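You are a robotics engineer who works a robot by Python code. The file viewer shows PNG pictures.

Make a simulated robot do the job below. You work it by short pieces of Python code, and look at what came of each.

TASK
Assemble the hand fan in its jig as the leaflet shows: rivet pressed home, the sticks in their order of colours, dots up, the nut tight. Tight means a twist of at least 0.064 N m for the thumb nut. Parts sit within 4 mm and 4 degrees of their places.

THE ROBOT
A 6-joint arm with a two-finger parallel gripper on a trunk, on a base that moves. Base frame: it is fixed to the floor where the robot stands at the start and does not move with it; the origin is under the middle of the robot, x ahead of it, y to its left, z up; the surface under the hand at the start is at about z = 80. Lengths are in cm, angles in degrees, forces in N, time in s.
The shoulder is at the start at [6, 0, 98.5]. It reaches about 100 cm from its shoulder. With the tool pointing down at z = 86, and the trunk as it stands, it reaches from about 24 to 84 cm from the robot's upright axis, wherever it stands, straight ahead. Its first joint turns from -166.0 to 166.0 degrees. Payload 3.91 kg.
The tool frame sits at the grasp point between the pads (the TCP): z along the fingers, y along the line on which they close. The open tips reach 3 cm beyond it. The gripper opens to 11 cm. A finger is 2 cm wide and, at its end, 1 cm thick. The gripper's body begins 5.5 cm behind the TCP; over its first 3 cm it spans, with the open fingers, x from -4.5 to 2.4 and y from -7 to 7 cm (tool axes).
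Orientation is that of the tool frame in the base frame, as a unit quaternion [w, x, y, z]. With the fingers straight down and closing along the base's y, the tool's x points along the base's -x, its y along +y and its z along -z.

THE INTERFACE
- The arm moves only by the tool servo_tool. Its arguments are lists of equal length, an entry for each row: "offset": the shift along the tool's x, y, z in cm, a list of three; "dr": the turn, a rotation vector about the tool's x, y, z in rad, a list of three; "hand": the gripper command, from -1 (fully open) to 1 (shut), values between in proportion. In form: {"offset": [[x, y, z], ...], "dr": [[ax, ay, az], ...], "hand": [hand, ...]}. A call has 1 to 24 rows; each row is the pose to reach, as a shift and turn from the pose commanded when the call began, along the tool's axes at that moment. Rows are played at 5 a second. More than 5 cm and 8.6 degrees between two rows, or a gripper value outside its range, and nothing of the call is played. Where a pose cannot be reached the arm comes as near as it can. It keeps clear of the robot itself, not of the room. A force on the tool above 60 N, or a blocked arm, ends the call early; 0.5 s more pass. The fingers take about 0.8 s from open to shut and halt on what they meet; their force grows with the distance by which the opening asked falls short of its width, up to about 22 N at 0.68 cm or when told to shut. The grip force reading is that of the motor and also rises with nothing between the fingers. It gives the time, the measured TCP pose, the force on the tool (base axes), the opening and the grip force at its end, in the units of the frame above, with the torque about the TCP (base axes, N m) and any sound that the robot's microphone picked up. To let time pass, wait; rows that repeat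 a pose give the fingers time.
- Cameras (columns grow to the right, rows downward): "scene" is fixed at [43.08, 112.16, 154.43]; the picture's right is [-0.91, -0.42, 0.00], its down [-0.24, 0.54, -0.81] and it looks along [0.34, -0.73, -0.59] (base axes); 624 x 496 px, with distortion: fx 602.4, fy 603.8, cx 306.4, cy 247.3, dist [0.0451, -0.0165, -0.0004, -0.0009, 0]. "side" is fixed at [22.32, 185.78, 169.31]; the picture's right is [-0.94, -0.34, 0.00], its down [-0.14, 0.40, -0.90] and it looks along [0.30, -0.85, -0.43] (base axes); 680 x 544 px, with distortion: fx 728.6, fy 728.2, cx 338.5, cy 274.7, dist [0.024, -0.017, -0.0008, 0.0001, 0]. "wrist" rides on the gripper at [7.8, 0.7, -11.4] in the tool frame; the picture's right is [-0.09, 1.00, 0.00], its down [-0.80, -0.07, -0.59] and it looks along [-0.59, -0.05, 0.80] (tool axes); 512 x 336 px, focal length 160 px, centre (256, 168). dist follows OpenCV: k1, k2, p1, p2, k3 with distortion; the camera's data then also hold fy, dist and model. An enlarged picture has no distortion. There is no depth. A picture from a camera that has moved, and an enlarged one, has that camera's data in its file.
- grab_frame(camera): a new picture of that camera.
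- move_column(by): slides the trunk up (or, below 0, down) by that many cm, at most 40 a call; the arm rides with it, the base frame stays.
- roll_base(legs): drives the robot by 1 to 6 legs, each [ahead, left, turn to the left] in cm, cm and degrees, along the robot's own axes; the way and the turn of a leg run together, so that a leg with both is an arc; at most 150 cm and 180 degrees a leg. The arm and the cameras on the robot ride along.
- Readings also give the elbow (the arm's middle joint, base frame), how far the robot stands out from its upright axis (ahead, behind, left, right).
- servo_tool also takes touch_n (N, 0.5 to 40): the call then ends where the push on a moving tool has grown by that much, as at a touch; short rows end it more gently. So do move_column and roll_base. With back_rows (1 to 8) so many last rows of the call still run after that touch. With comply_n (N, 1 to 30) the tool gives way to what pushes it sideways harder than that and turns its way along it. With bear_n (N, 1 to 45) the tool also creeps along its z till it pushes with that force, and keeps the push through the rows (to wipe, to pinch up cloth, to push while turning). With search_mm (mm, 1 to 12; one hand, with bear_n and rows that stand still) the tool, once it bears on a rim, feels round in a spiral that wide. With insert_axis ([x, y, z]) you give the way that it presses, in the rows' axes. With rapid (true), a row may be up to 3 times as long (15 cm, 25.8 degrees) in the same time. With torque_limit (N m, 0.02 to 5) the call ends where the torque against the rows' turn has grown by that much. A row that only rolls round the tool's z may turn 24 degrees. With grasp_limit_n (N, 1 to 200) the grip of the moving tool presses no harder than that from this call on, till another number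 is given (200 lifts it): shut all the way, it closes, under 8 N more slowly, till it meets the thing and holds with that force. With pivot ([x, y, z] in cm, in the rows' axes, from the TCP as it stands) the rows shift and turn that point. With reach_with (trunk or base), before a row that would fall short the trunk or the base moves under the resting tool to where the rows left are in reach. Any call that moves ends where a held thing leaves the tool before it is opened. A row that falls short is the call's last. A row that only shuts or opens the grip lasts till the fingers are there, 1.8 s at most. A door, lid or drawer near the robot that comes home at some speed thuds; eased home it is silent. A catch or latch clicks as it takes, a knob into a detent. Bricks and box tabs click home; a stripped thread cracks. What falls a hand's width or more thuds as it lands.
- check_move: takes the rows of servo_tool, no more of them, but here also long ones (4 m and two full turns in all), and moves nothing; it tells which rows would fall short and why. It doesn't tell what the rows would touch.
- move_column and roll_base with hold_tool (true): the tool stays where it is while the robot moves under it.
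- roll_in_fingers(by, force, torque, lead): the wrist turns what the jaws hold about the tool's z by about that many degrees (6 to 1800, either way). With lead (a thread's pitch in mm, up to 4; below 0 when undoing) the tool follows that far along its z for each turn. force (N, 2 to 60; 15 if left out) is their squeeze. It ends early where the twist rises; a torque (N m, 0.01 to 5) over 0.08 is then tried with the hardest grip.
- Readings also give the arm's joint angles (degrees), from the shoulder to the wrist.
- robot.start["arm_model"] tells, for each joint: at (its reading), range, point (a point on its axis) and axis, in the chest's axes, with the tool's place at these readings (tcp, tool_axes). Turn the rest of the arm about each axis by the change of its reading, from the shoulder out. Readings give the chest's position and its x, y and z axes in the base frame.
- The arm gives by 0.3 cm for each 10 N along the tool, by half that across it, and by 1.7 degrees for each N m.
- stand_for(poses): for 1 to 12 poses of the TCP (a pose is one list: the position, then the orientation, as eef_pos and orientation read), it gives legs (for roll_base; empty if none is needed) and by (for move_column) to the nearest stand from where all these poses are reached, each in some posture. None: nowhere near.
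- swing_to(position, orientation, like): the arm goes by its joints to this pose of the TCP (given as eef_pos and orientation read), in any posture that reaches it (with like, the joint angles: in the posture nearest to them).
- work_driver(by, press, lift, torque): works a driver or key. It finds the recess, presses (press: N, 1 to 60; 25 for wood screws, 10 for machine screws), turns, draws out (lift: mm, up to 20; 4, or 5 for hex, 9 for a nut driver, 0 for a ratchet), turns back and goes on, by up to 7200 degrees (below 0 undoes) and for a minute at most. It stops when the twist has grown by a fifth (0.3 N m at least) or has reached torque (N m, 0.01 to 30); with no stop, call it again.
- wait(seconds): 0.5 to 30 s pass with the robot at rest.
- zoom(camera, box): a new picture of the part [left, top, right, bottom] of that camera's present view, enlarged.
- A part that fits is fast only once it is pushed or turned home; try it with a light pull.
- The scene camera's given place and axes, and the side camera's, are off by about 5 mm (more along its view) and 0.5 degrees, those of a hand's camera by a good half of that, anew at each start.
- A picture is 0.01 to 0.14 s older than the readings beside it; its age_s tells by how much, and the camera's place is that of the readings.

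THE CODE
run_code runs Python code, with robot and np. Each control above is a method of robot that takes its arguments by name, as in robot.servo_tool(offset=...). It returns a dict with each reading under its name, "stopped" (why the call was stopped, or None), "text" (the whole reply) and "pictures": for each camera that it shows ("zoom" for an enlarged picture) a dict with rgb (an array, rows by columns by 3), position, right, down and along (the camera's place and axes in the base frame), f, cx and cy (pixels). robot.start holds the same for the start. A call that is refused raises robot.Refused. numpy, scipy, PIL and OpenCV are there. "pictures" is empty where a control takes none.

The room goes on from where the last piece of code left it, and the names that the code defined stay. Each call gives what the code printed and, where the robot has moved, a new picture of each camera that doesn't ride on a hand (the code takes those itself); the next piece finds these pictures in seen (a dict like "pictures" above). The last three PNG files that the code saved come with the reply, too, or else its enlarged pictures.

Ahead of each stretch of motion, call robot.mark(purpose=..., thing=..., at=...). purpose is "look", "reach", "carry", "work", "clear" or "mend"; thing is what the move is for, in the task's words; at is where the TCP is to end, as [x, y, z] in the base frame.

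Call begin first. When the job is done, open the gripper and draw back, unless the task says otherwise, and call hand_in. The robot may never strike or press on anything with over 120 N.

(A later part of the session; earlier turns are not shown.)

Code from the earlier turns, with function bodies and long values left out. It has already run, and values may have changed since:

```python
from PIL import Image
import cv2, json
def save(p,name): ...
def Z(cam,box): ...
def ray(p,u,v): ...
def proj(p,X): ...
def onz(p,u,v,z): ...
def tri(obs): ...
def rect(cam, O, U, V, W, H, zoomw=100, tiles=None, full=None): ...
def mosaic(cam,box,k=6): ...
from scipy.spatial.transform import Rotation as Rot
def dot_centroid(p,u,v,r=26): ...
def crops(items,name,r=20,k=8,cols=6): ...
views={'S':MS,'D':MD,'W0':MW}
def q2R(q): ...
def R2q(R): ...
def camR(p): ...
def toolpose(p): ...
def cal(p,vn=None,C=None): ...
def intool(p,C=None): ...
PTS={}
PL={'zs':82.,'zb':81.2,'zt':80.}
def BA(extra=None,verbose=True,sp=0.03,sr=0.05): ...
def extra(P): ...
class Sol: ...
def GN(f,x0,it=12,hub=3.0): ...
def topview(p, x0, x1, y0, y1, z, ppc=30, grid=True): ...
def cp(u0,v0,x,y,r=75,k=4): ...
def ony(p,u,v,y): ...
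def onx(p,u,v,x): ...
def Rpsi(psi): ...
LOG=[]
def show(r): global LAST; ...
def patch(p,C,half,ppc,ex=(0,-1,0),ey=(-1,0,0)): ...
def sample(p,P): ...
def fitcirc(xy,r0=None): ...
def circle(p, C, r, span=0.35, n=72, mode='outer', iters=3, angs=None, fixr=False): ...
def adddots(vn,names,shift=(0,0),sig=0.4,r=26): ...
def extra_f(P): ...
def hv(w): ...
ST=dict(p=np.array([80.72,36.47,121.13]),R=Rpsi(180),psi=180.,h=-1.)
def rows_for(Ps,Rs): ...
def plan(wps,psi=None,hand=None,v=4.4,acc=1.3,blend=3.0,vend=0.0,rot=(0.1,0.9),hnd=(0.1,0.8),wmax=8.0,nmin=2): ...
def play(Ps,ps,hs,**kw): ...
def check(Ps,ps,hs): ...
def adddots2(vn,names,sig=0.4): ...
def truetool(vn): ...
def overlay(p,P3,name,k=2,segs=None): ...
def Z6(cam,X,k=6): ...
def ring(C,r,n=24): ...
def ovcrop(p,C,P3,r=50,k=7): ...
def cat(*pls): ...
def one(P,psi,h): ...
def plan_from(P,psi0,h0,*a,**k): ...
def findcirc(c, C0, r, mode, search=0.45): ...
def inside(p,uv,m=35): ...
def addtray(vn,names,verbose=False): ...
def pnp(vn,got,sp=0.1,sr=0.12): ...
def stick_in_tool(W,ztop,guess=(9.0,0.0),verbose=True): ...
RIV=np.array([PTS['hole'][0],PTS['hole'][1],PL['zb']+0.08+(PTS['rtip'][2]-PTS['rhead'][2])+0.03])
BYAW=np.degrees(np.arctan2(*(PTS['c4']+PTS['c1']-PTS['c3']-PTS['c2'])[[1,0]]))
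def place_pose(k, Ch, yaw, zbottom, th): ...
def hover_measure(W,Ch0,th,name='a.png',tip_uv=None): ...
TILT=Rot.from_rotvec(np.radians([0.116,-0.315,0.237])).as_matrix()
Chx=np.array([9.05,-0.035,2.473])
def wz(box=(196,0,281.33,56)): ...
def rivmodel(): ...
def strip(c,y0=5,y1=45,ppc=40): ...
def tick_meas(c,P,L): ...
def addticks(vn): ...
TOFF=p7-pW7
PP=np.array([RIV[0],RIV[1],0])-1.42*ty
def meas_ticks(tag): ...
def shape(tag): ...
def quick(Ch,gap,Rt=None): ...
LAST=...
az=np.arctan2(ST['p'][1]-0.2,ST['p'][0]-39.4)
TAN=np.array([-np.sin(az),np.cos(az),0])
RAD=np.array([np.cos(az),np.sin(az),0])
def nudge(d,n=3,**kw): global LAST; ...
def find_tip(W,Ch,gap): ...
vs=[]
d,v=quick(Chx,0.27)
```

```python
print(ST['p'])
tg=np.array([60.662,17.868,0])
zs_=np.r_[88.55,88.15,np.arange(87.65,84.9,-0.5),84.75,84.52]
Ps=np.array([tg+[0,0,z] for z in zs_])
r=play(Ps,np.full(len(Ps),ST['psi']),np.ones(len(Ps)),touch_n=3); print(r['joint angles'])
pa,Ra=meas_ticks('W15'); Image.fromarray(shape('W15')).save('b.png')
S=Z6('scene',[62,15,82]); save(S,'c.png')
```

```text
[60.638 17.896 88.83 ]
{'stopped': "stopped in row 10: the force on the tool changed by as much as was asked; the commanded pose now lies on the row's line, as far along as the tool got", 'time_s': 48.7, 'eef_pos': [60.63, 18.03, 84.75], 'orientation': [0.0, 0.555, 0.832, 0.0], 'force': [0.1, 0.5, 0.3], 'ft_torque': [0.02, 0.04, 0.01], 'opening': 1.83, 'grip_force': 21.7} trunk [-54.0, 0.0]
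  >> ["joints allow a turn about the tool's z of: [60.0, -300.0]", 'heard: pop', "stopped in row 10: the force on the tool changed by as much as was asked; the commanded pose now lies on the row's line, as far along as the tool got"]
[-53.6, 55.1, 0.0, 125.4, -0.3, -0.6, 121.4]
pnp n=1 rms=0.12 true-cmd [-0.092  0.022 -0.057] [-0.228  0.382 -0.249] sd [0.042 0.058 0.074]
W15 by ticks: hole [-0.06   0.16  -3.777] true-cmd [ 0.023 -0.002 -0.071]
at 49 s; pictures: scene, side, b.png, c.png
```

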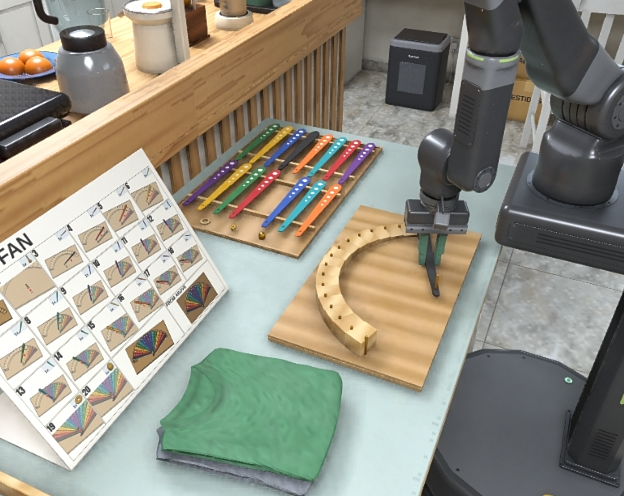

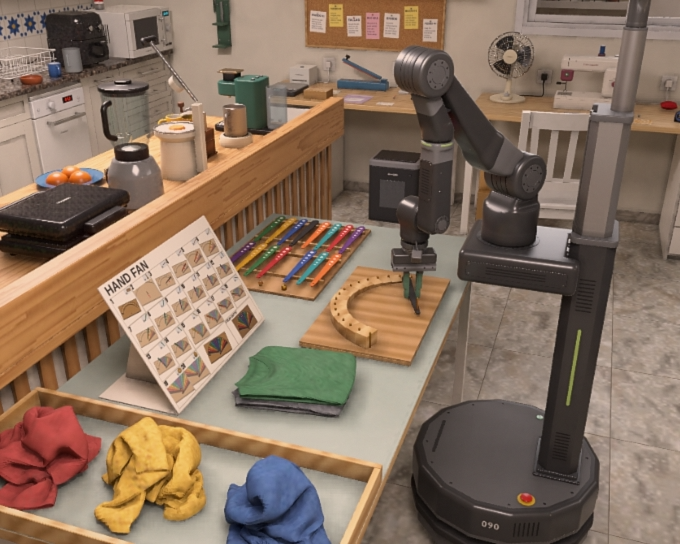

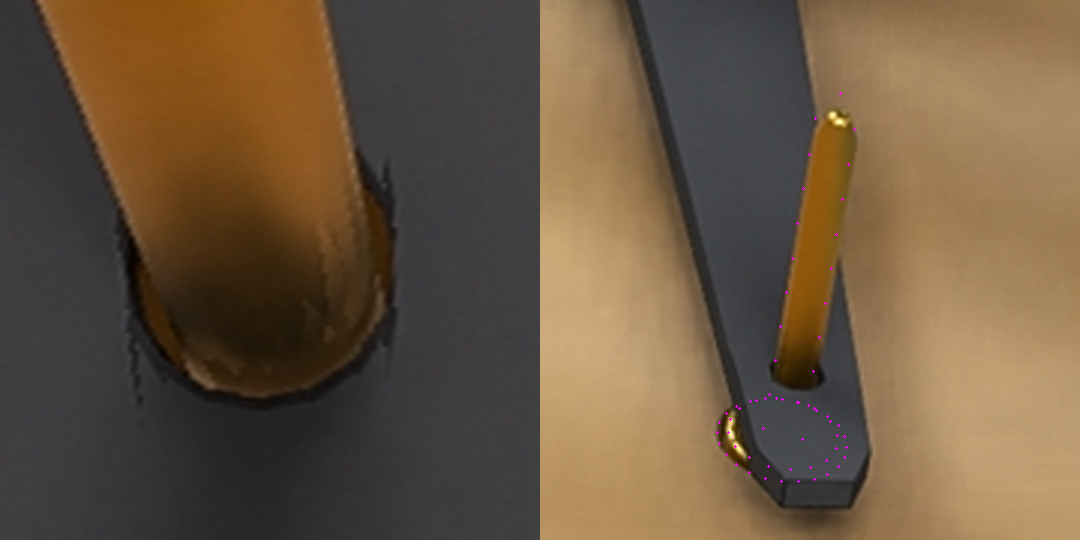

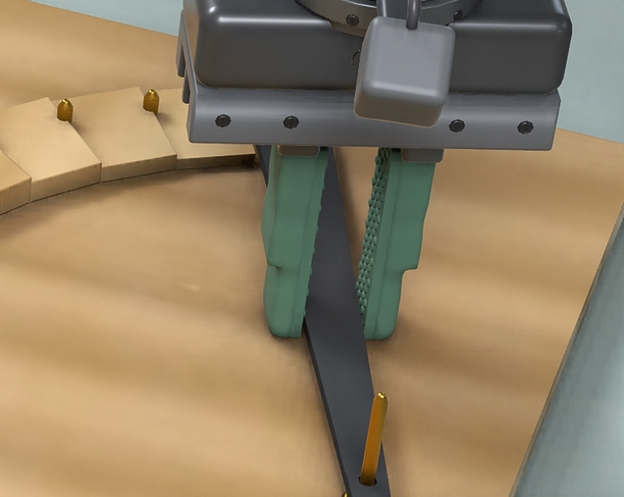

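```python
def meas_ticks(tag,box=(100,0,280,200)):
    views[tag]=mosaic('wrist',list(box)); p_,R_=pnp(tag,addticks(tag),sr=0.12); print(tag,'by ticks: hole',p_+TOFF+R_@Chx-RIV,'true',p_+TOFF); return p_+TOFF,R_
pa,Ra=meas_ticks('W15'); 
print(stick_in_tool(views['W15'],Chx[2],guess=Chx[:2]))
save(views['W15'],'a.png')
```

```text
pnp n=13 rms=0.16 true-cmd [-0.102 -0.008 -0.101] [-0.309  0.394 -0.308] sd [0.012 0.014 0.025]
W15 by ticks: hole [-0.061  0.129 -3.832] true [60.644 17.997 84.635]
hole in tool [ 8.718 -0.156  2.473] r 0.607 sc 0.0341 yaw in tool -0.27 mid at hole -0.054 at 0 -0.013 width at hole 1.309 at TCP 1.907
(array([ 8.718, -0.156,  2.473]), np.float64(-0.2699435858041981), np.float64(1.308947988411294), np.float64(1.906612629727952))
at 49 s; pictures: a.png
```

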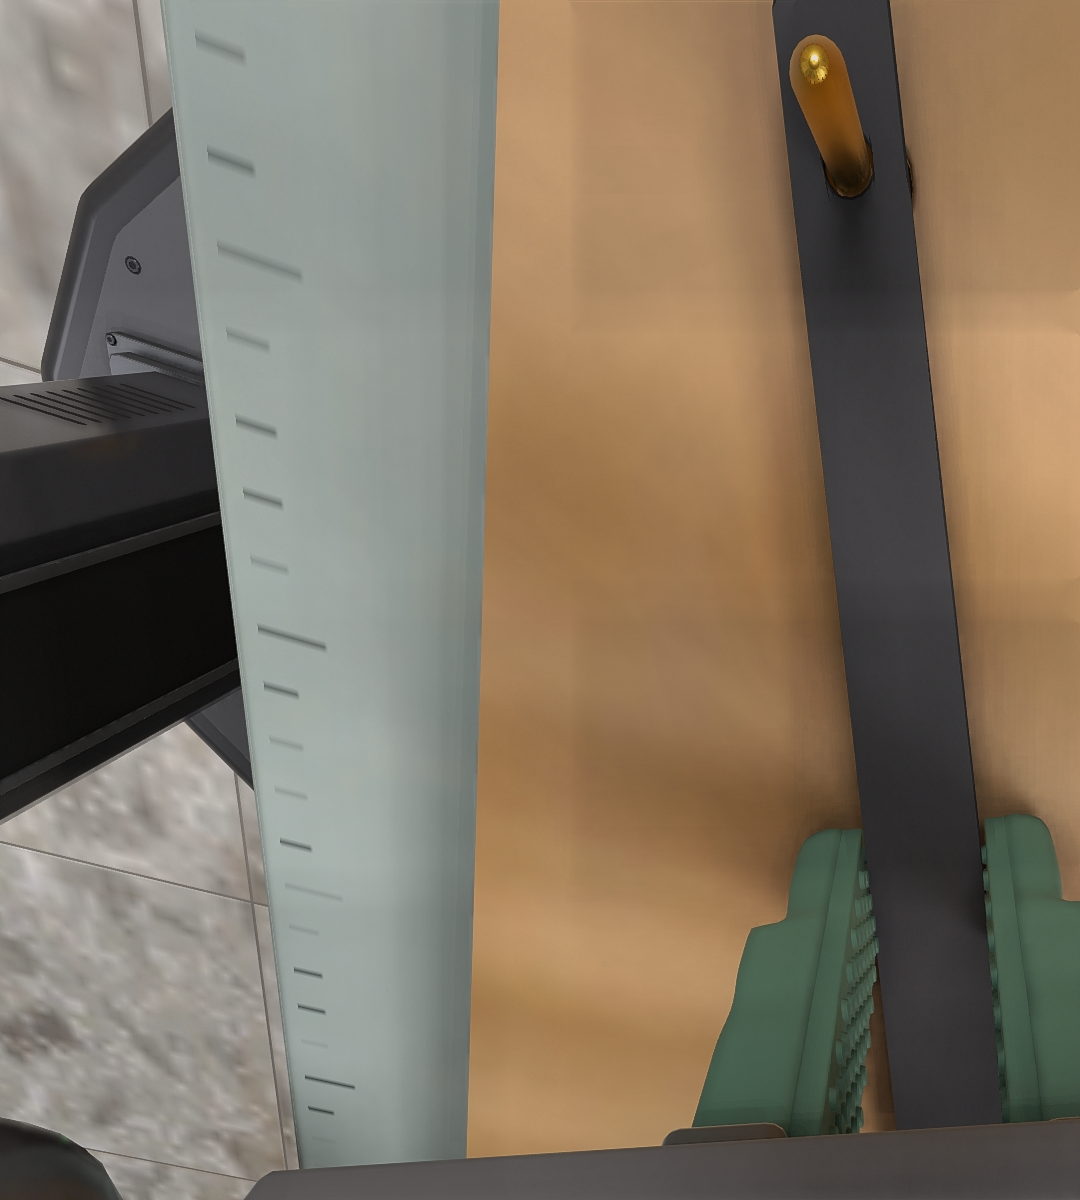

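```python
ST['p']=np.array([60.662,17.868,84.67])
robot.mark(purpose='mend',thing='rivet',at=[PP[0],PP[1],88.95])
p0=ST['p']+[0.02,-0.03,0]
pl=plan([[p0[0],p0[1],90.7],[PP[0],PP[1],90.7],[PP[0],PP[1],89.5]],blend=[(0.8,2),(2,0.8)],acc=0.6,v=2.0)
r=play(*pl); print(len(pl[0]))
S=Z6('scene',RIV+[0,0,-1.5])
Image.fromarray(np.hstack([ovcrop(cal(S),RIV+[0,0,-1.5],rivmodel(),r=120,k=3),cv2.resize(ovcrop(cal(S),PTS['hole'],rivmodel()[:24],r=30,k=10),(720,720))])).save('a.png')
```

```text
{'stopped': None, 'time_s': 51.5, 'eef_pos': [55.99, 25.79, 89.49], 'orientation': [0.001, 0.554, 0.832, 0.0], 'force': [0.8, 0.6, -0.1], 'ft_torque': [0.01, -0.03, -0.02], 'opening': 1.83, 'grip_force': 22.3} trunk [-54.0, 0.0]
  >> ["joints allow a turn about the tool's z of: [30.0, -310.0]"]
   read-cmd [ 0.085  0.121 -0.01 ] [-0.18   0.219 -0.049]
12
at 52 s; pictures: scene, side, a.png
```

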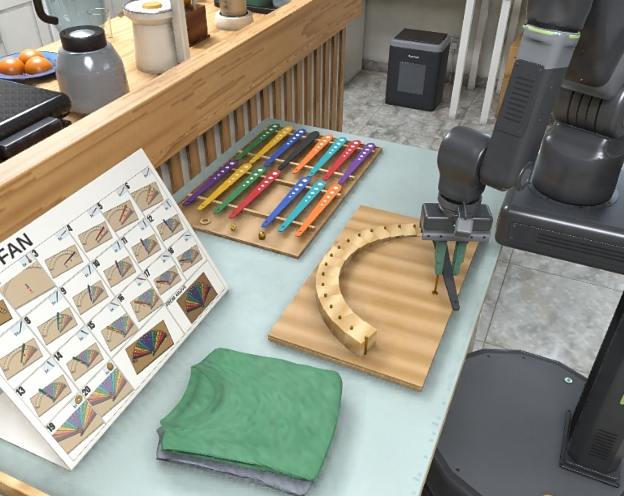

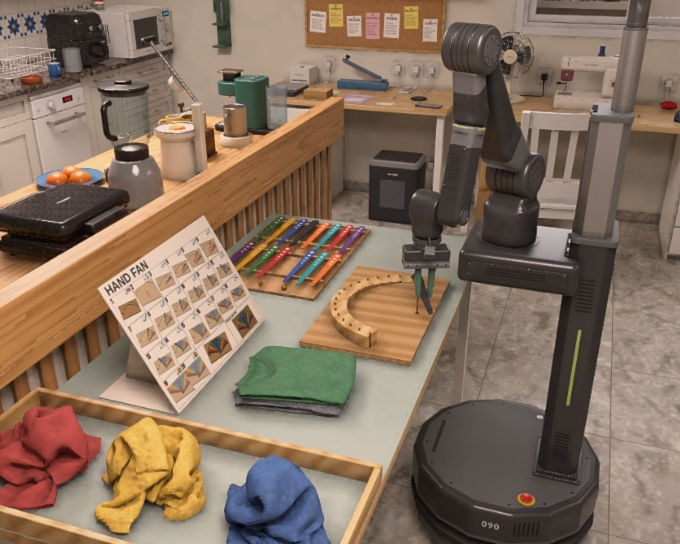

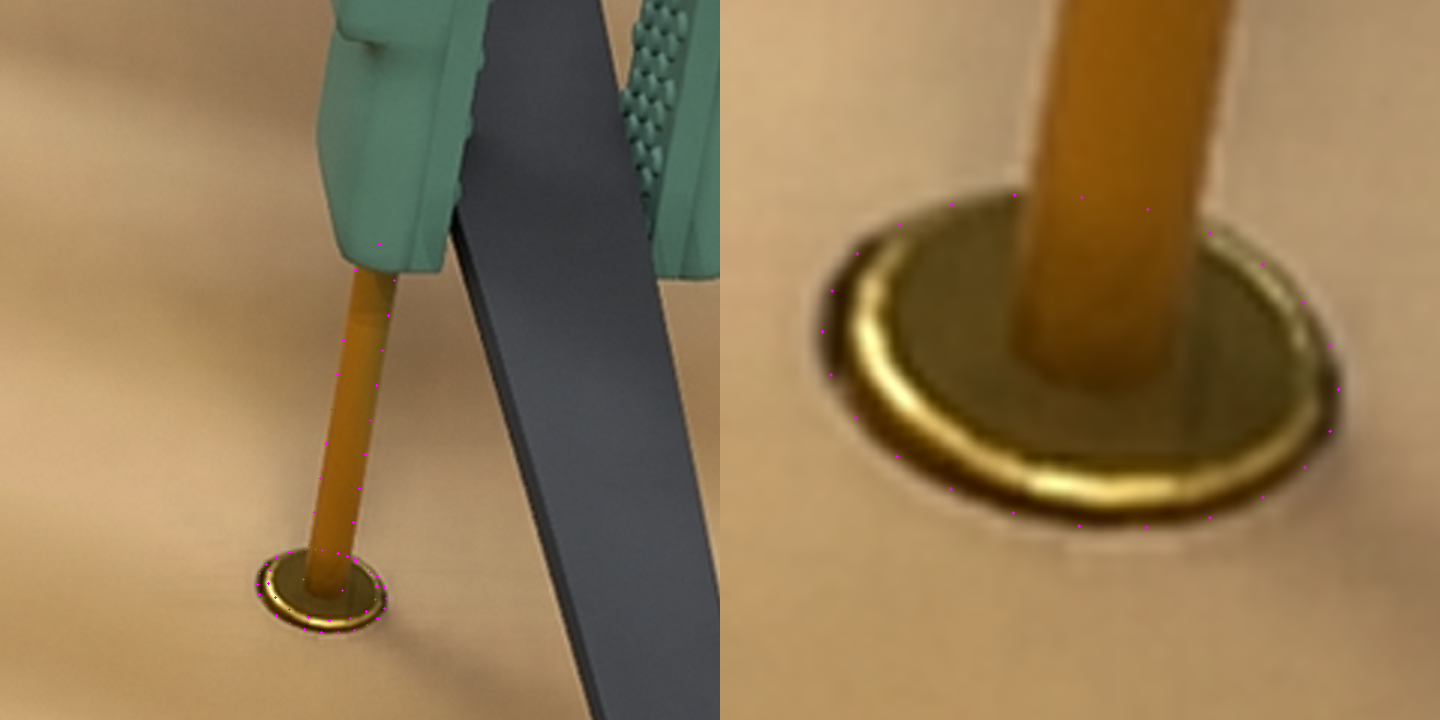

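```python
p0=ST['p'].copy()
Ps=np.array([p0+[0,0,-x] for x in (0.25,0.48,0.66,0.8,0.8)])
r=play(Ps,np.full(5,ST['psi']),np.ones(5))
if 'snap' in r['text']:
    robot.mark(purpose='carry',thing='black stick',at=[60.66,17.86,84.45])
    p0=ST['p'].copy(); hp=np.array([60.67,17.86,89.05])
    pl=plan([[p0[0],p0[1],90.4],[hp[0],hp[1],90.4],hp+[0,0,0.3]],blend=[(0.8,2),(2,0.8)],acc=0.7,v=2.2,vend=0.1)
    pl=cat(pl,one(hp+[0,0,0.1],ST['psi'],1),one(hp,ST['psi'],1))
    r=play(*pl); print(len(pl[0]),r['joint angles'])
    pa,Ra=meas_ticks('W16')
    for zt__ in (2.473,2.2): print(stick_in_tool(views['W16'],zt__,guess=Chx[:2]))
    Image.fromarray(shape('W16')).save('a.png')
```

```text
{'stopped': None, 'time_s': 52.6, 'eef_pos': [55.86, 25.69, 89.16], 'orientation': [0.003, 0.556, 0.831, 0.001], 'force': [0.1, -2.2, 11.2], 'ft_torque': [0.05, -0.14, -0.03], 'opening': 1.83, 'grip_force': 21.8} trunk [-54.0, 0.0]
  >> ["joints allow a turn about the tool's z of: [30.0, -310.0]", 'heard: snap']
   read-cmd [-0.045  0.021  0.46 ] [-0.211 -0.035 -0.303]
{'stopped': None, 'time_s': 55.2, 'eef_pos': [60.73, 17.98, 89.19], 'orientation': [0.001, 0.555, 0.832, 0.0], 'force': [0.1, -1.0, 0.1], 'ft_torque': [0.0, 0.01, 0.03], 'opening': 1.83, 'grip_force': 22.7} trunk [-54.0, 0.0]
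  >> ["joints allow a turn about the tool's z of: [50.0, -300.0]"]
   read-cmd [0.06 0.12 0.14] [-0.18   0.22  -0.144]
11 [-53.5, 45.8, 0.0, 126.8, -1.1, 7.4, 122.0]
pnp n=14 rms=0.25 true-cmd [-0.041  0.103  0.045] [-0.409  0.336 -0.298] sd [0.019 0.022 0.026]
W16 by ticks: hole [0.041 0.065 0.596] true [60.745 17.939 89.081]
hole in tool [ 9.039 -0.035  2.473] r 0.270 sc 0.0067 yaw in tool -0.26 mid at hole -0.054 at 0 -0.013 width at hole 1.284 at TCP 1.901
(array([ 9.039, -0.035,  2.473]), np.float64(-0.25872595379966484), np.float64(1.2843153434946184), np.float64(1.9011100086640864))
hole in tool [ 9.015 -0.019  2.2  ] r 0.265 sc 0.0069 yaw in tool -0.26 mid at hole -0.037 at 0 0.004 width at hole 1.258 at TCP 1.875
(array([ 9.015, -0.019,  2.2  ]), np.float64(-0.26208908024685973), np.float64(1.2584270021373292), np.float64(1.8747240020944598))
at 55 s; pictures: scene, side, a.png
```

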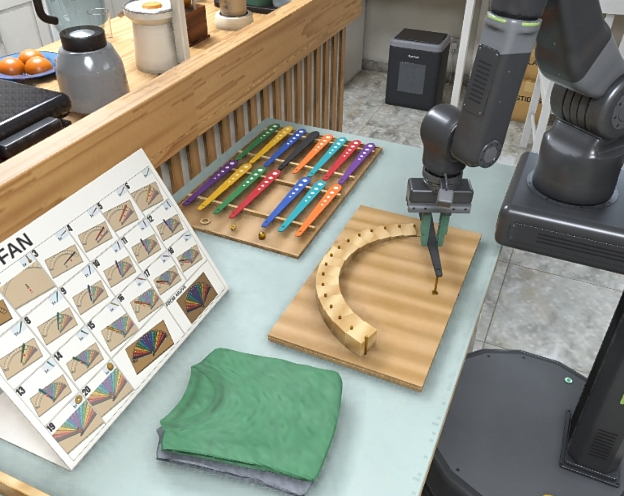

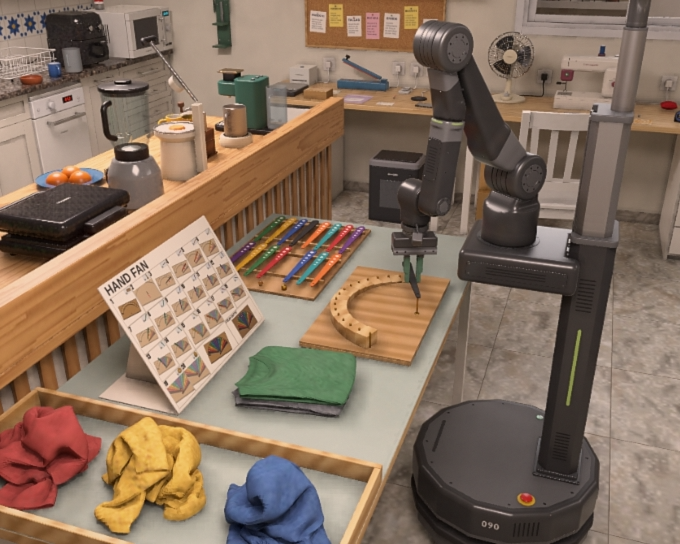

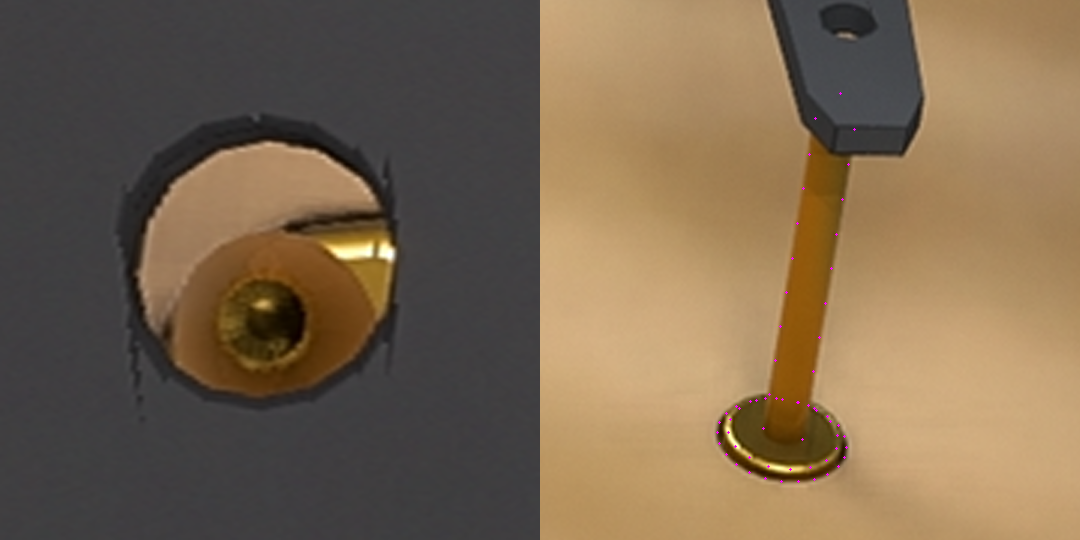

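```python
Chx=np.array([9.04,-0.037,2.2])
_ft=find_tip
def find_tip(W,Ch,gap,lim=0.2):
    w=intool(W); z=Ch[2]+gap
    c0=onz(w,*proj(w,Ch),z); ppc=200; im=patch(w,c0,0.45,ppc,ex=(0,1,0),ey=(-1,0,0)).astype(np.float32)
    n=im.shape[0]//2; yy,xx=np.mgrid[-n:n+1,-n:n+1]/ppc
    sm0=cv2.GaussianBlur(im,(0,0),1.0); lum=np.log(10+sm0[...,0])
    valid=np.hypot(xx,yy)<0.25; best=(-9,0,0,0)
    # the tip's dome is yellow-green brass: green near red, little blue
    brass=np.clip((sm0[...,1]-sm0[...,2])/(sm0[...,0]+8)-0.35,0,0.25)/0.25*valid
    k=cv2.getStructuringElement(cv2.MORPH_ELLIPSE,(29,29)).astype(np.float32); k/=k.sum(); bi=cv2.filter2D(brass.astype(np.float32),-1,k)
    th=np.linspace(0,2*np.pi,36,endpoint=False); g=np.arange(-50,51); GX_,GY_=np.meshgrid(g,g)
    for r0 in (0.082,0.09):
        def sm(r): 
            X=(n+GX_[...,None]+r*ppc*np.cos(th)).reshape(101,-1).astype(np.float32); Y=(n+GY_[...,None]+r*ppc*np.sin(th)).reshape(101,-1).astype(np.float32)
            return cv2.remap(lum,X,Y,cv2.INTER_LINEAR).reshape(101,101,36),cv2.remap(valid.astype(np.float32),X,Y,cv2.INTER_NEAREST).reshape(101,101,36)>0.5
        li,vi=sm(r0-0.013); lo,vo=sm(r0+0.013); d=np.clip(lo-li,-0.3,0.45)*vo; nv=vo.sum(2)
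        sc=d.sum(2)/np.maximum(nv,28)+0.3*bi[n-50:n+51,n-50:n+51]; sc[np.hypot(GX_,GY_)>0.235*ppc]=-9
        j,i=np.unravel_index(sc.argmax(),sc.shape)
        if sc.max()>best[0]: best=(sc.max(),n+g[i],n+g[j],r0)
    q,i,j,r0=best
    T=c0+np.array([-(j-n)/ppc,(i-n)/ppc,0])
    vis=cv2.resize(np.clip(im*1.4,0,255).astype(np.uint8),None,fx=2,fy=2,interpolation=cv2.INTER_CUBIC)
    cv2.circle(vis,(2*i,2*j),int(r0*ppc*2),(255,0,255),1); cv2.circle(vis,(2*i,2*j),int(0.2*ppc*2),(0,255,255),1); cv2.drawMarker(vis,(2*n,2*n),(255,255,255),cv2.MARKER_CROSS,10,1)
    return T,q*100,vis
vs=[find_tip(views['W14'],np.array([9.05,-0.035,2.473]),0.3)[2]]
d,v=quick(Chx,0.87); vs.append(v)
nudge([-d[0],-d[1],0]); d,v=quick(Chx,0.87); vs.append(v)
r=show(robot.move_column(by=-0.4)); ST['p'][2]-=0.4; d,v=quick(Chx,0.47); vs.append(v)
Image.fromarray(np.hstack(vs)).save('a.png'); print(r['chest position'])
```

```text
hole-tip [0.02  0.053] radial 0.055 tangential 0.014 q 46 [-53.5, 45.8, 0.0, 126.8, -1.1, 7.4, 122.0]
nudge [-0.02  -0.053  0.   ] None 56.1 [60.76, 17.89, 89.22] [-0.1, 0.0, 0.4] []
   hole-tip [ 0.    -0.031] radial -0.026 tangential -0.018 q 53 [-53.5, 46.0, 0.0, 126.9, -1.1, 7.1, 122.0]
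{'stopped': None, 'time_s': 56.8, 'eef_pos': [60.64, 18.06, 88.74], 'orientation': [0.001, 0.555, 0.832, 0.0], 'force': [0.1, 0.2, 0.0], 'ft_torque': [-0.01, 0.0, -0.01], 'opening': 1.83, 'grip_force': 22.0} trunk [-53.6, 0.4]
   hole-tip [-0.074  0.005] radial -0.038 tangential 0.063 q 53 [-53.6, 45.8, 0.0, 127.0, -1.1, 7.2, 122.1]
[33.37, 0.22, 112.0]
at 57 s; pictures: scene, side, a.png
```

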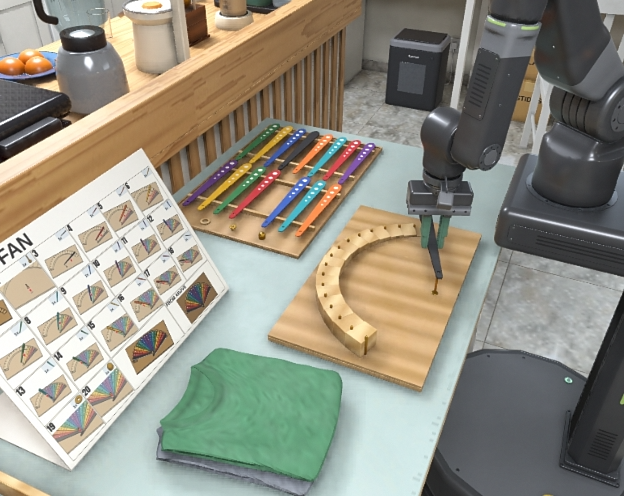

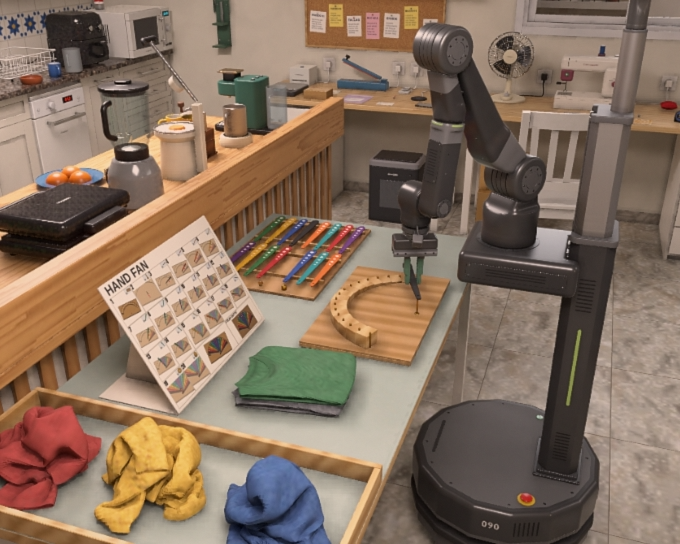

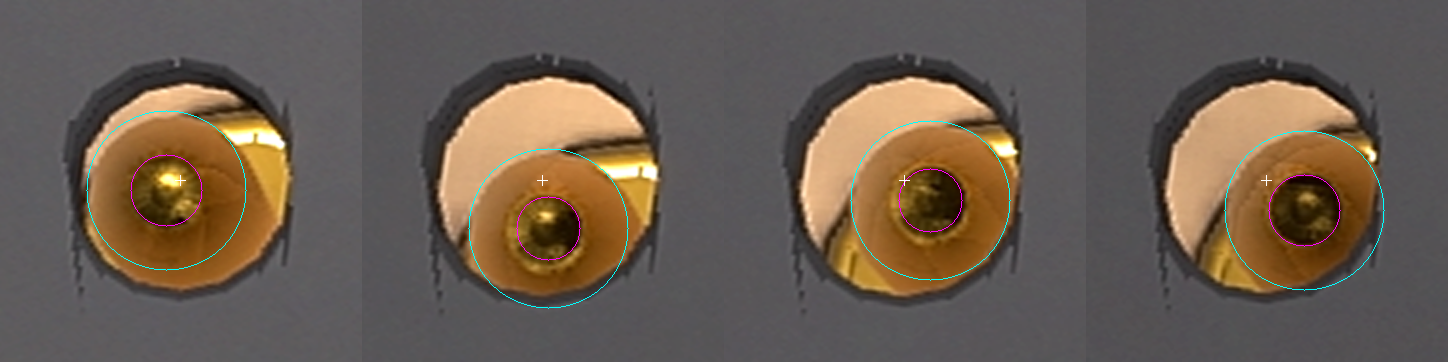

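```python
tg=np.array([60.675,17.835,0]); print(ST['p'])
zs_=np.r_[88.57,88.49,88.41,88.33,88.25,88.17,88.07,87.85,87.45,86.95,86.45,85.95,85.45,85.0,84.72,84.58,84.58]
hs=np.ones(len(zs_)); hs[-2:]=hv(2.7)
Ps=np.array([tg+[0,0,z] for z in zs_])
r=play(Ps,np.full(len(Ps),ST['psi']),hs,touch_n=2); print(r['joint angles'])
views['W19']=wz(); Image.fromarray(shape('W19')).save('b.png')
S=Z6('scene',[61,17,82],k=4); save(S,'c.png')
```

```text
[60.65  17.807 88.65 ]
{'stopped': "stopped in row 7: the force on the tool changed by as much as was asked; the commanded pose now lies on the row's line, as far along as the tool got", 'time_s': 58.7, 'eef_pos': [60.56, 18.1, 88.26], 'orientation': [0.001, 0.555, 0.832, -0.001], 'force': [0.0, 0.3, -1.0], 'ft_torque': [0.0, 0.04, 0.05], 'opening': 1.83, 'grip_force': 21.9} trunk [-53.6, 0.4]
  >> ["joints allow a turn about the tool's z of: [50.0, -300.0]", 'heard: pop', "stopped in row 7: the force on the tool changed by as much as was asked; the commanded pose now lies on the row's line, as far along as the tool got"]
[-53.7, 46.8, 0.0, 126.9, -1.3, 6.3, 122.4]
at 59 s; pictures: scene, side, b.png, c.png
```

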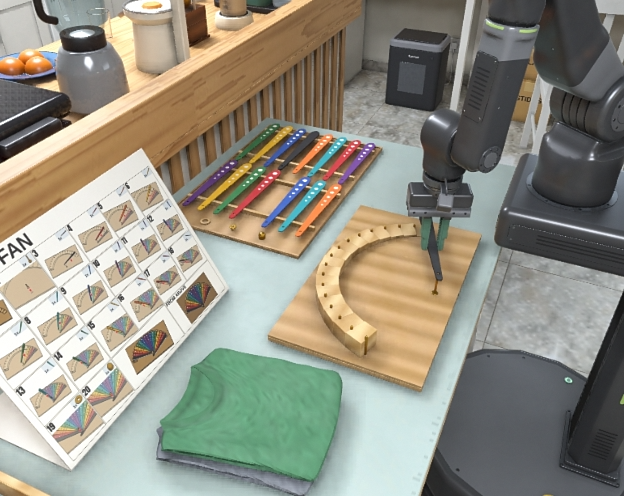

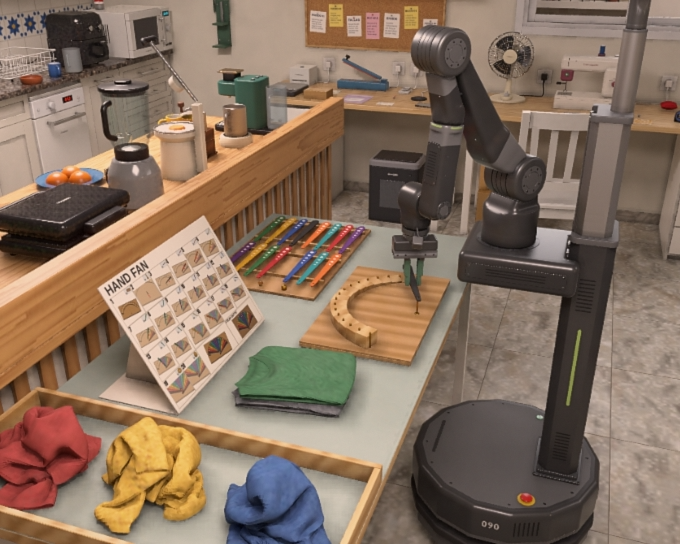

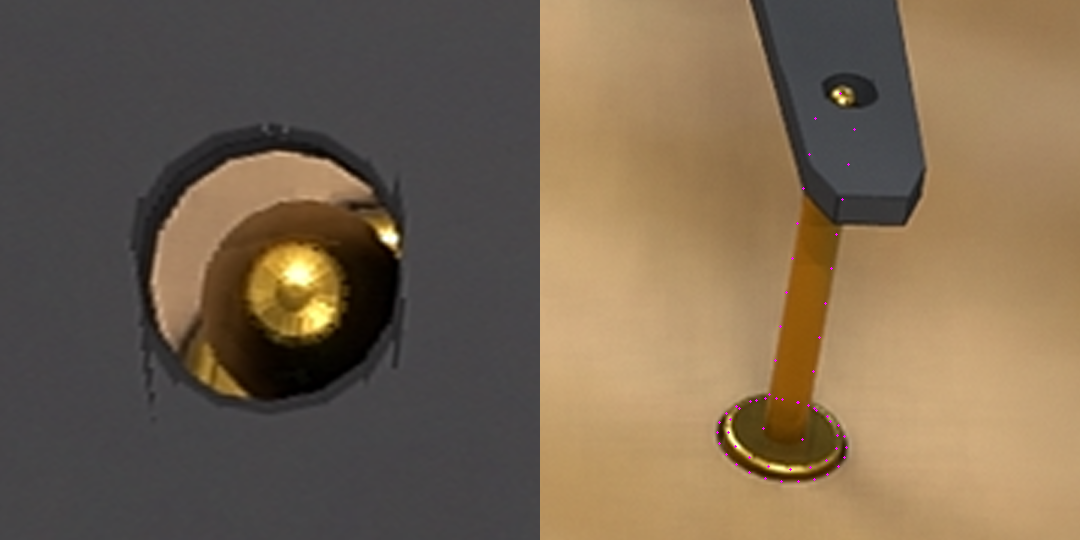

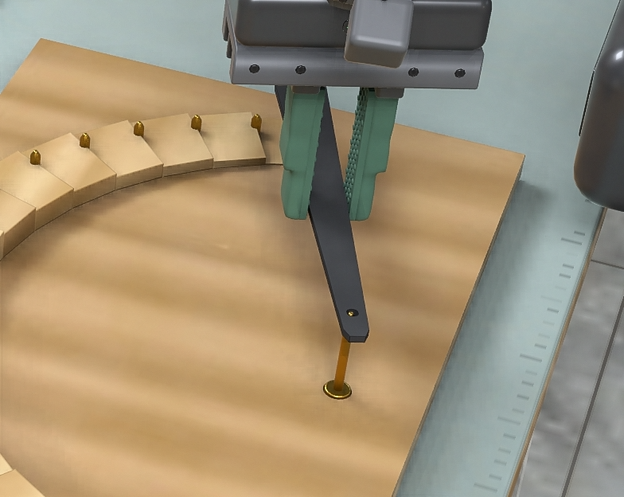

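```python
ST['p']=np.array([60.675,17.835,88.2])
pa,Ra=meas_ticks('W19')
r=show(robot.servo_tool(offset=[[0,0,0]]*2,dr=[[0,0,0]]*2,hand=[1]*2,bear_n=1)); print(r['joint angles'])
pb,Rb=meas_ticks('W20'); print(pb-pa)
Image.fromarray(shape('W20')).save('b.png')
```

```text
pnp n=14 rms=0.18 true-cmd [-0.193  0.098  0.057] [-0.437  0.196 -0.312] sd [0.018 0.02  0.026]
W19 by ticks: hole [-0.097  0.027  0.018] true [60.598 17.909 88.243]
{'stopped': None, 'time_s': 59.2, 'eef_pos': [60.78, 18.08, 88.14], 'orientation': [0.001, 0.555, 0.832, -0.001], 'force': [0.0, -0.6, -0.7], 'ft_torque': [0.01, -0.03, -0.01], 'opening': 1.83, 'grip_force': 21.7} trunk [-53.6, 0.4]
  >> ['mean force: [0.08, -0.48, -0.17]', "joints allow a turn about the tool's z of: [50.0, -300.0]"]
[-53.6, 46.9, 0.0, 126.8, -1.2, 6.3, 122.2]
pnp n=14 rms=0.22 true-cmd [-0.101  0.1    0.001] [-0.398  0.253 -0.325] sd [0.018 0.02  0.026]
W20 by ticks: hole [-0.005  0.031 -0.029] true [60.69  17.91  88.187]
[ 0.092  0.001 -0.056]
at 59 s; pictures: scene, side, b.png
```

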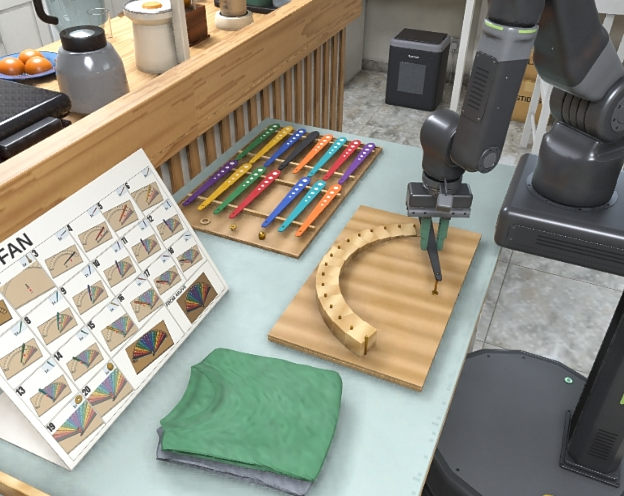

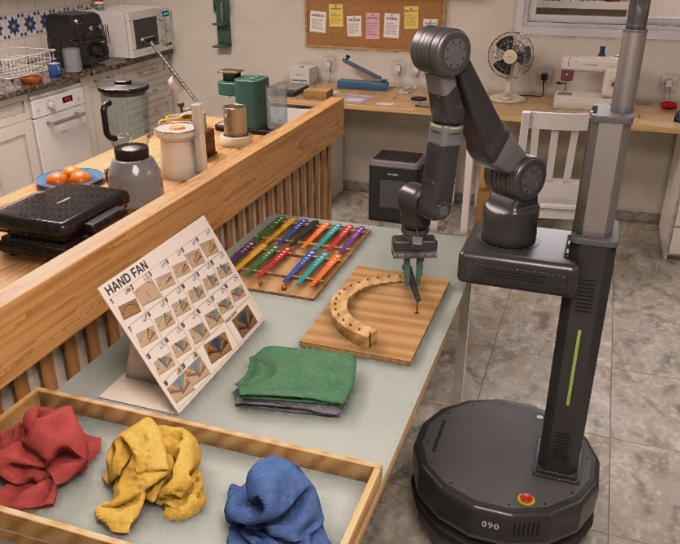

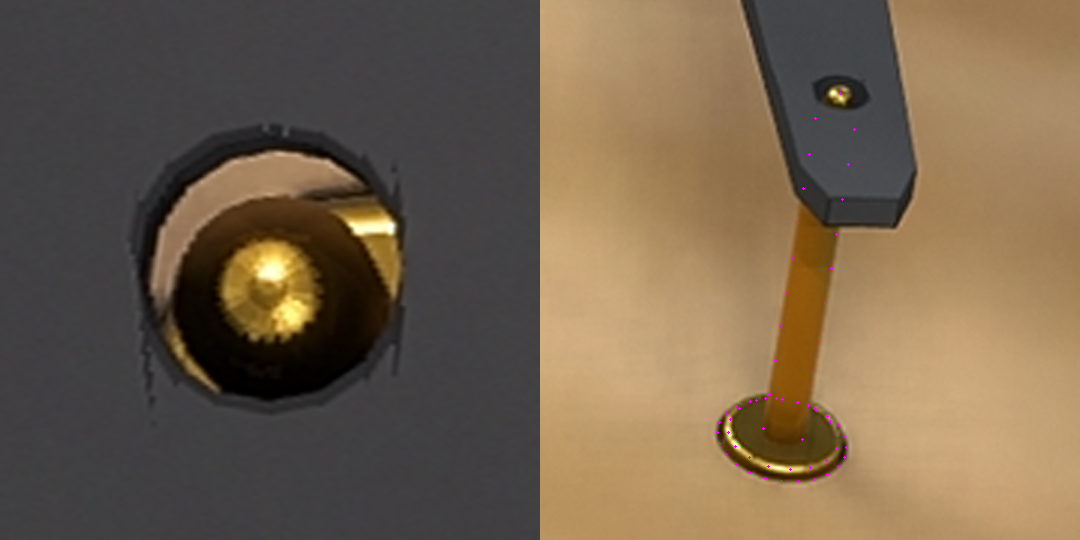

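```python
ST['p']=np.array([60.675,17.835,88.13])
robot.mark(purpose='mend',thing='rivet',at=[PP[0],PP[1],88.95])
p0=ST['p'].copy()
pl=plan([[p0[0],p0[1],90.3],[PP[0],PP[1],90.3],[PP[0],PP[1],89.45]],blend=[(0.8,2),(2,0.7)],acc=0.7,v=2.2,vend=0.2)
Ps=np.array([[PP[0],PP[1],z] for z in (89.2,88.98,88.8,88.7,88.7)])
r=play(*cat(pl,(Ps,np.full(5,ST['psi']),np.ones(5))))
S=Z6('scene',RIV+[0,0,-1.5]); im1=cv2.resize(ovcrop(cal(S),RIV+[0,0,-1.5],rivmodel(),r=120,k=3),(362,362))
if 'snap' in r['text']:
    robot.mark(purpose='carry',thing='black stick',at=[60.66,17.86,84.55])
    p0=ST['p'].copy(); hp=np.array([60.675,17.835,88.8])
    pl=plan([[p0[0],p0[1],90.3],[hp[0],hp[1],90.3],hp+[0,0,0.3]],blend=[(0.8,2),(2,0.8)],acc=0.7,v=2.2,vend=0.1)
    pl=cat(pl,one(hp+[0,0,0.1],ST['psi'],1),one(hp,ST['psi'],1))
    r=play(*pl); print(len(pl[0]),r['joint angles'])
    pa,Ra=meas_ticks('W21'); print(stick_in_tool(views['W21'],2.2,guess=Chx[:2]))
    d,v=quick(Chx,0.6); im1=np.hstack([im1,v])
Image.fromarray(im1).save('a.png')
```

```text
{'stopped': None, 'time_s': 62.1, 'eef_pos': [55.98, 25.75, 88.81], 'orientation': [-0.001, 0.555, 0.832, 0.0], 'force': [-0.7, 0.2, 0.8], 'ft_torque': [0.02, 0.0, 0.0], 'opening': 0.0, 'grip_force': 16.0} trunk [-53.6, 0.4]
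  >> ["joints allow a turn about the tool's z of: [30.0, -310.0]"]
   read-cmd [0.075 0.081 0.11 ] [-0.053  0.41  -0.144]
at 62 s; pictures: scene, side, a.png
```

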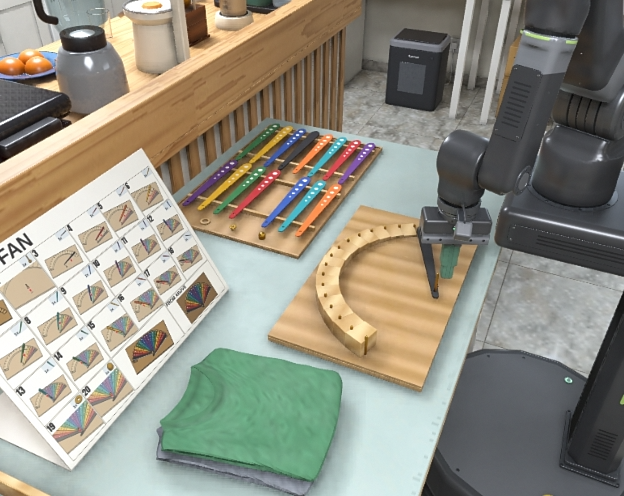

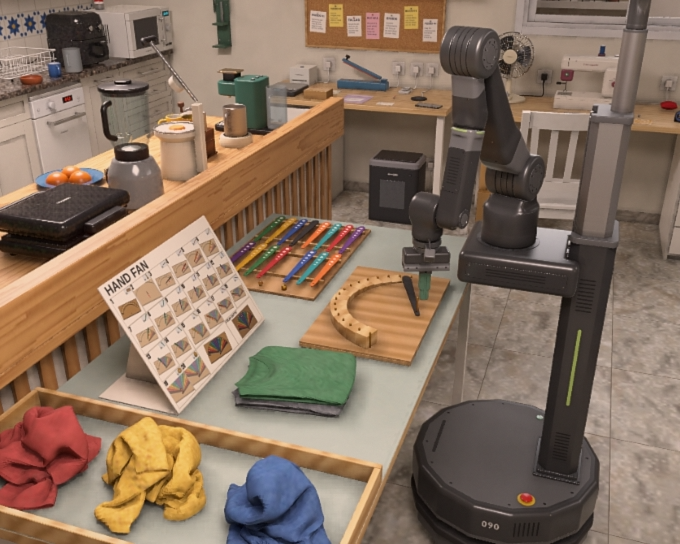

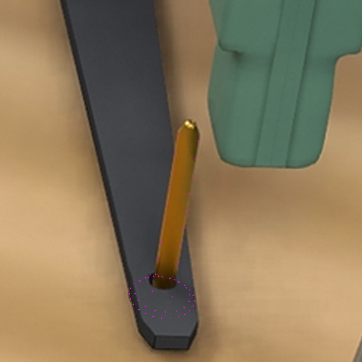

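```python
def play(Ps,ps,hs,**kw):
    r=None
    for i in range(0,len(Ps),24):
        P_,p_,h_=Ps[i:i+24],ps[i:i+24],hs[i:i+24]; Rs=[TILT@Rpsi(x) for x in p_]
        off,dr=rows_for(P_,Rs)
        r=robot.servo_tool(offset=off,dr=dr,hand=[float(x) for x in h_],**kw); show(r)
        if r['stopped']:
            import re
            m=re.search(r'row (\d+)',r['stopped']); j=int(m.group(1))-1 if m else 0
            p=np.array(P_[j],float); p[2]=r['eef_pos'][2]-0.07
            ST.update(p=p,R=Rs[j],psi=float(p_[j]),h=float(h_[j])); return r
        ST.update(p=np.array(P_[-1]),R=Rs[-1],psi=float(p_[-1]),h=float(h_[-1]))
        print('   read-cmd',np.array(r['eef_pos'])-ST['p'],np.degrees(Rot.from_matrix(q2R(r['orientation'])@ST['R'].T).as_rotvec()))
    return r
TH=[0.37]+[0.2]*14+[0.37]
def zrest(k): return PL['zb']+0.1+(0 if k==0 else 0.37+(k-1)*0.203)   # underside
def stick_model(k):
    a=np.radians(BYAW-67.5+9*k); e=np.array([np.cos(a),np.sin(a),0]); n=np.array([-np.sin(a),np.cos(a),0]); o=np.array([RIV[0],RIV[1],zrest(k)+TH[k]])
    pts=[o+e*x+n*sg*(0.63+0.0355*x) for x in np.arange(-1,19.6,1.0) for sg in(-1,1)]+[o+e*21.3,o-e*1.6]
    return np.array(pts)
S=Z6('scene',[61.5,16,82],k=5); overlay(cal(S),np.vstack([stick_model(0),[RIV]]),'a.png',k=2)
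```

```text
at 62 s; pictures: a.png
```

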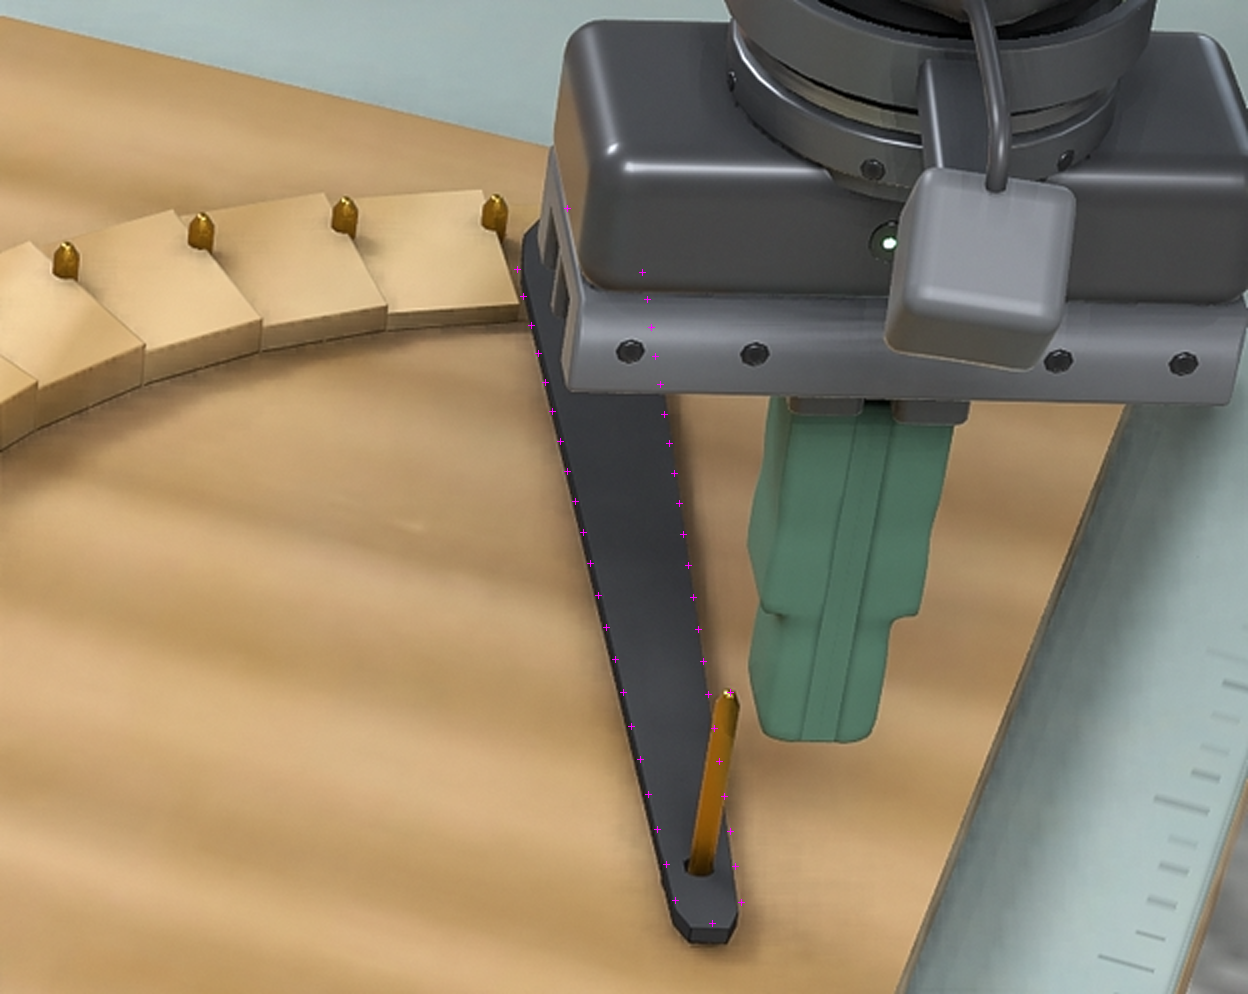

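```python
ty=Rpsi(ST['psi'])[:,1]; PQ=np.array([RIV[0],RIV[1],0])-0.45*ty
robot.mark(purpose='mend',thing='rivet',at=[PQ[0],PQ[1],88.95])
p0=ST['p'].copy()
Ps=np.array([[p0[0],p0[1],89.3],[p0[0]+0.1,p0[1]+0.05,89.7],[PQ[0]-0.1,PQ[1]-0.05,89.75],[PQ[0],PQ[1],89.45]]+[[PQ[0],PQ[1],z] for z in (89.15,88.95,88.8,88.7,88.7)])
r=play(Ps,np.full(len(Ps),ST['psi']),np.ones(len(Ps)))
S=Z6('scene',RIV+[0,0,-1.5]); Image.fromarray(ovcrop(cal(S),RIV+[0,0,-1.5],rivmodel(),r=120,k=3)).save('a.png')
```

```text
{'stopped': None, 'time_s': 64.0, 'eef_pos': [56.86, 26.26, 89.07], 'orientation': [0.0, 0.555, 0.832, 0.0], 'force': [1.3, -2.0, 11.4], 'ft_torque': [-0.05, -0.09, 0.01], 'opening': 0.0, 'grip_force': 15.6} trunk [-53.6, 0.4]
  >> ["joints allow a turn about the tool's z of: [30.0, -310.0]", 'heard: snap']
   read-cmd [0.059 0.22  0.37 ] [-0.116  0.315 -0.144]
at 64 s; pictures: scene, side, a.png
```

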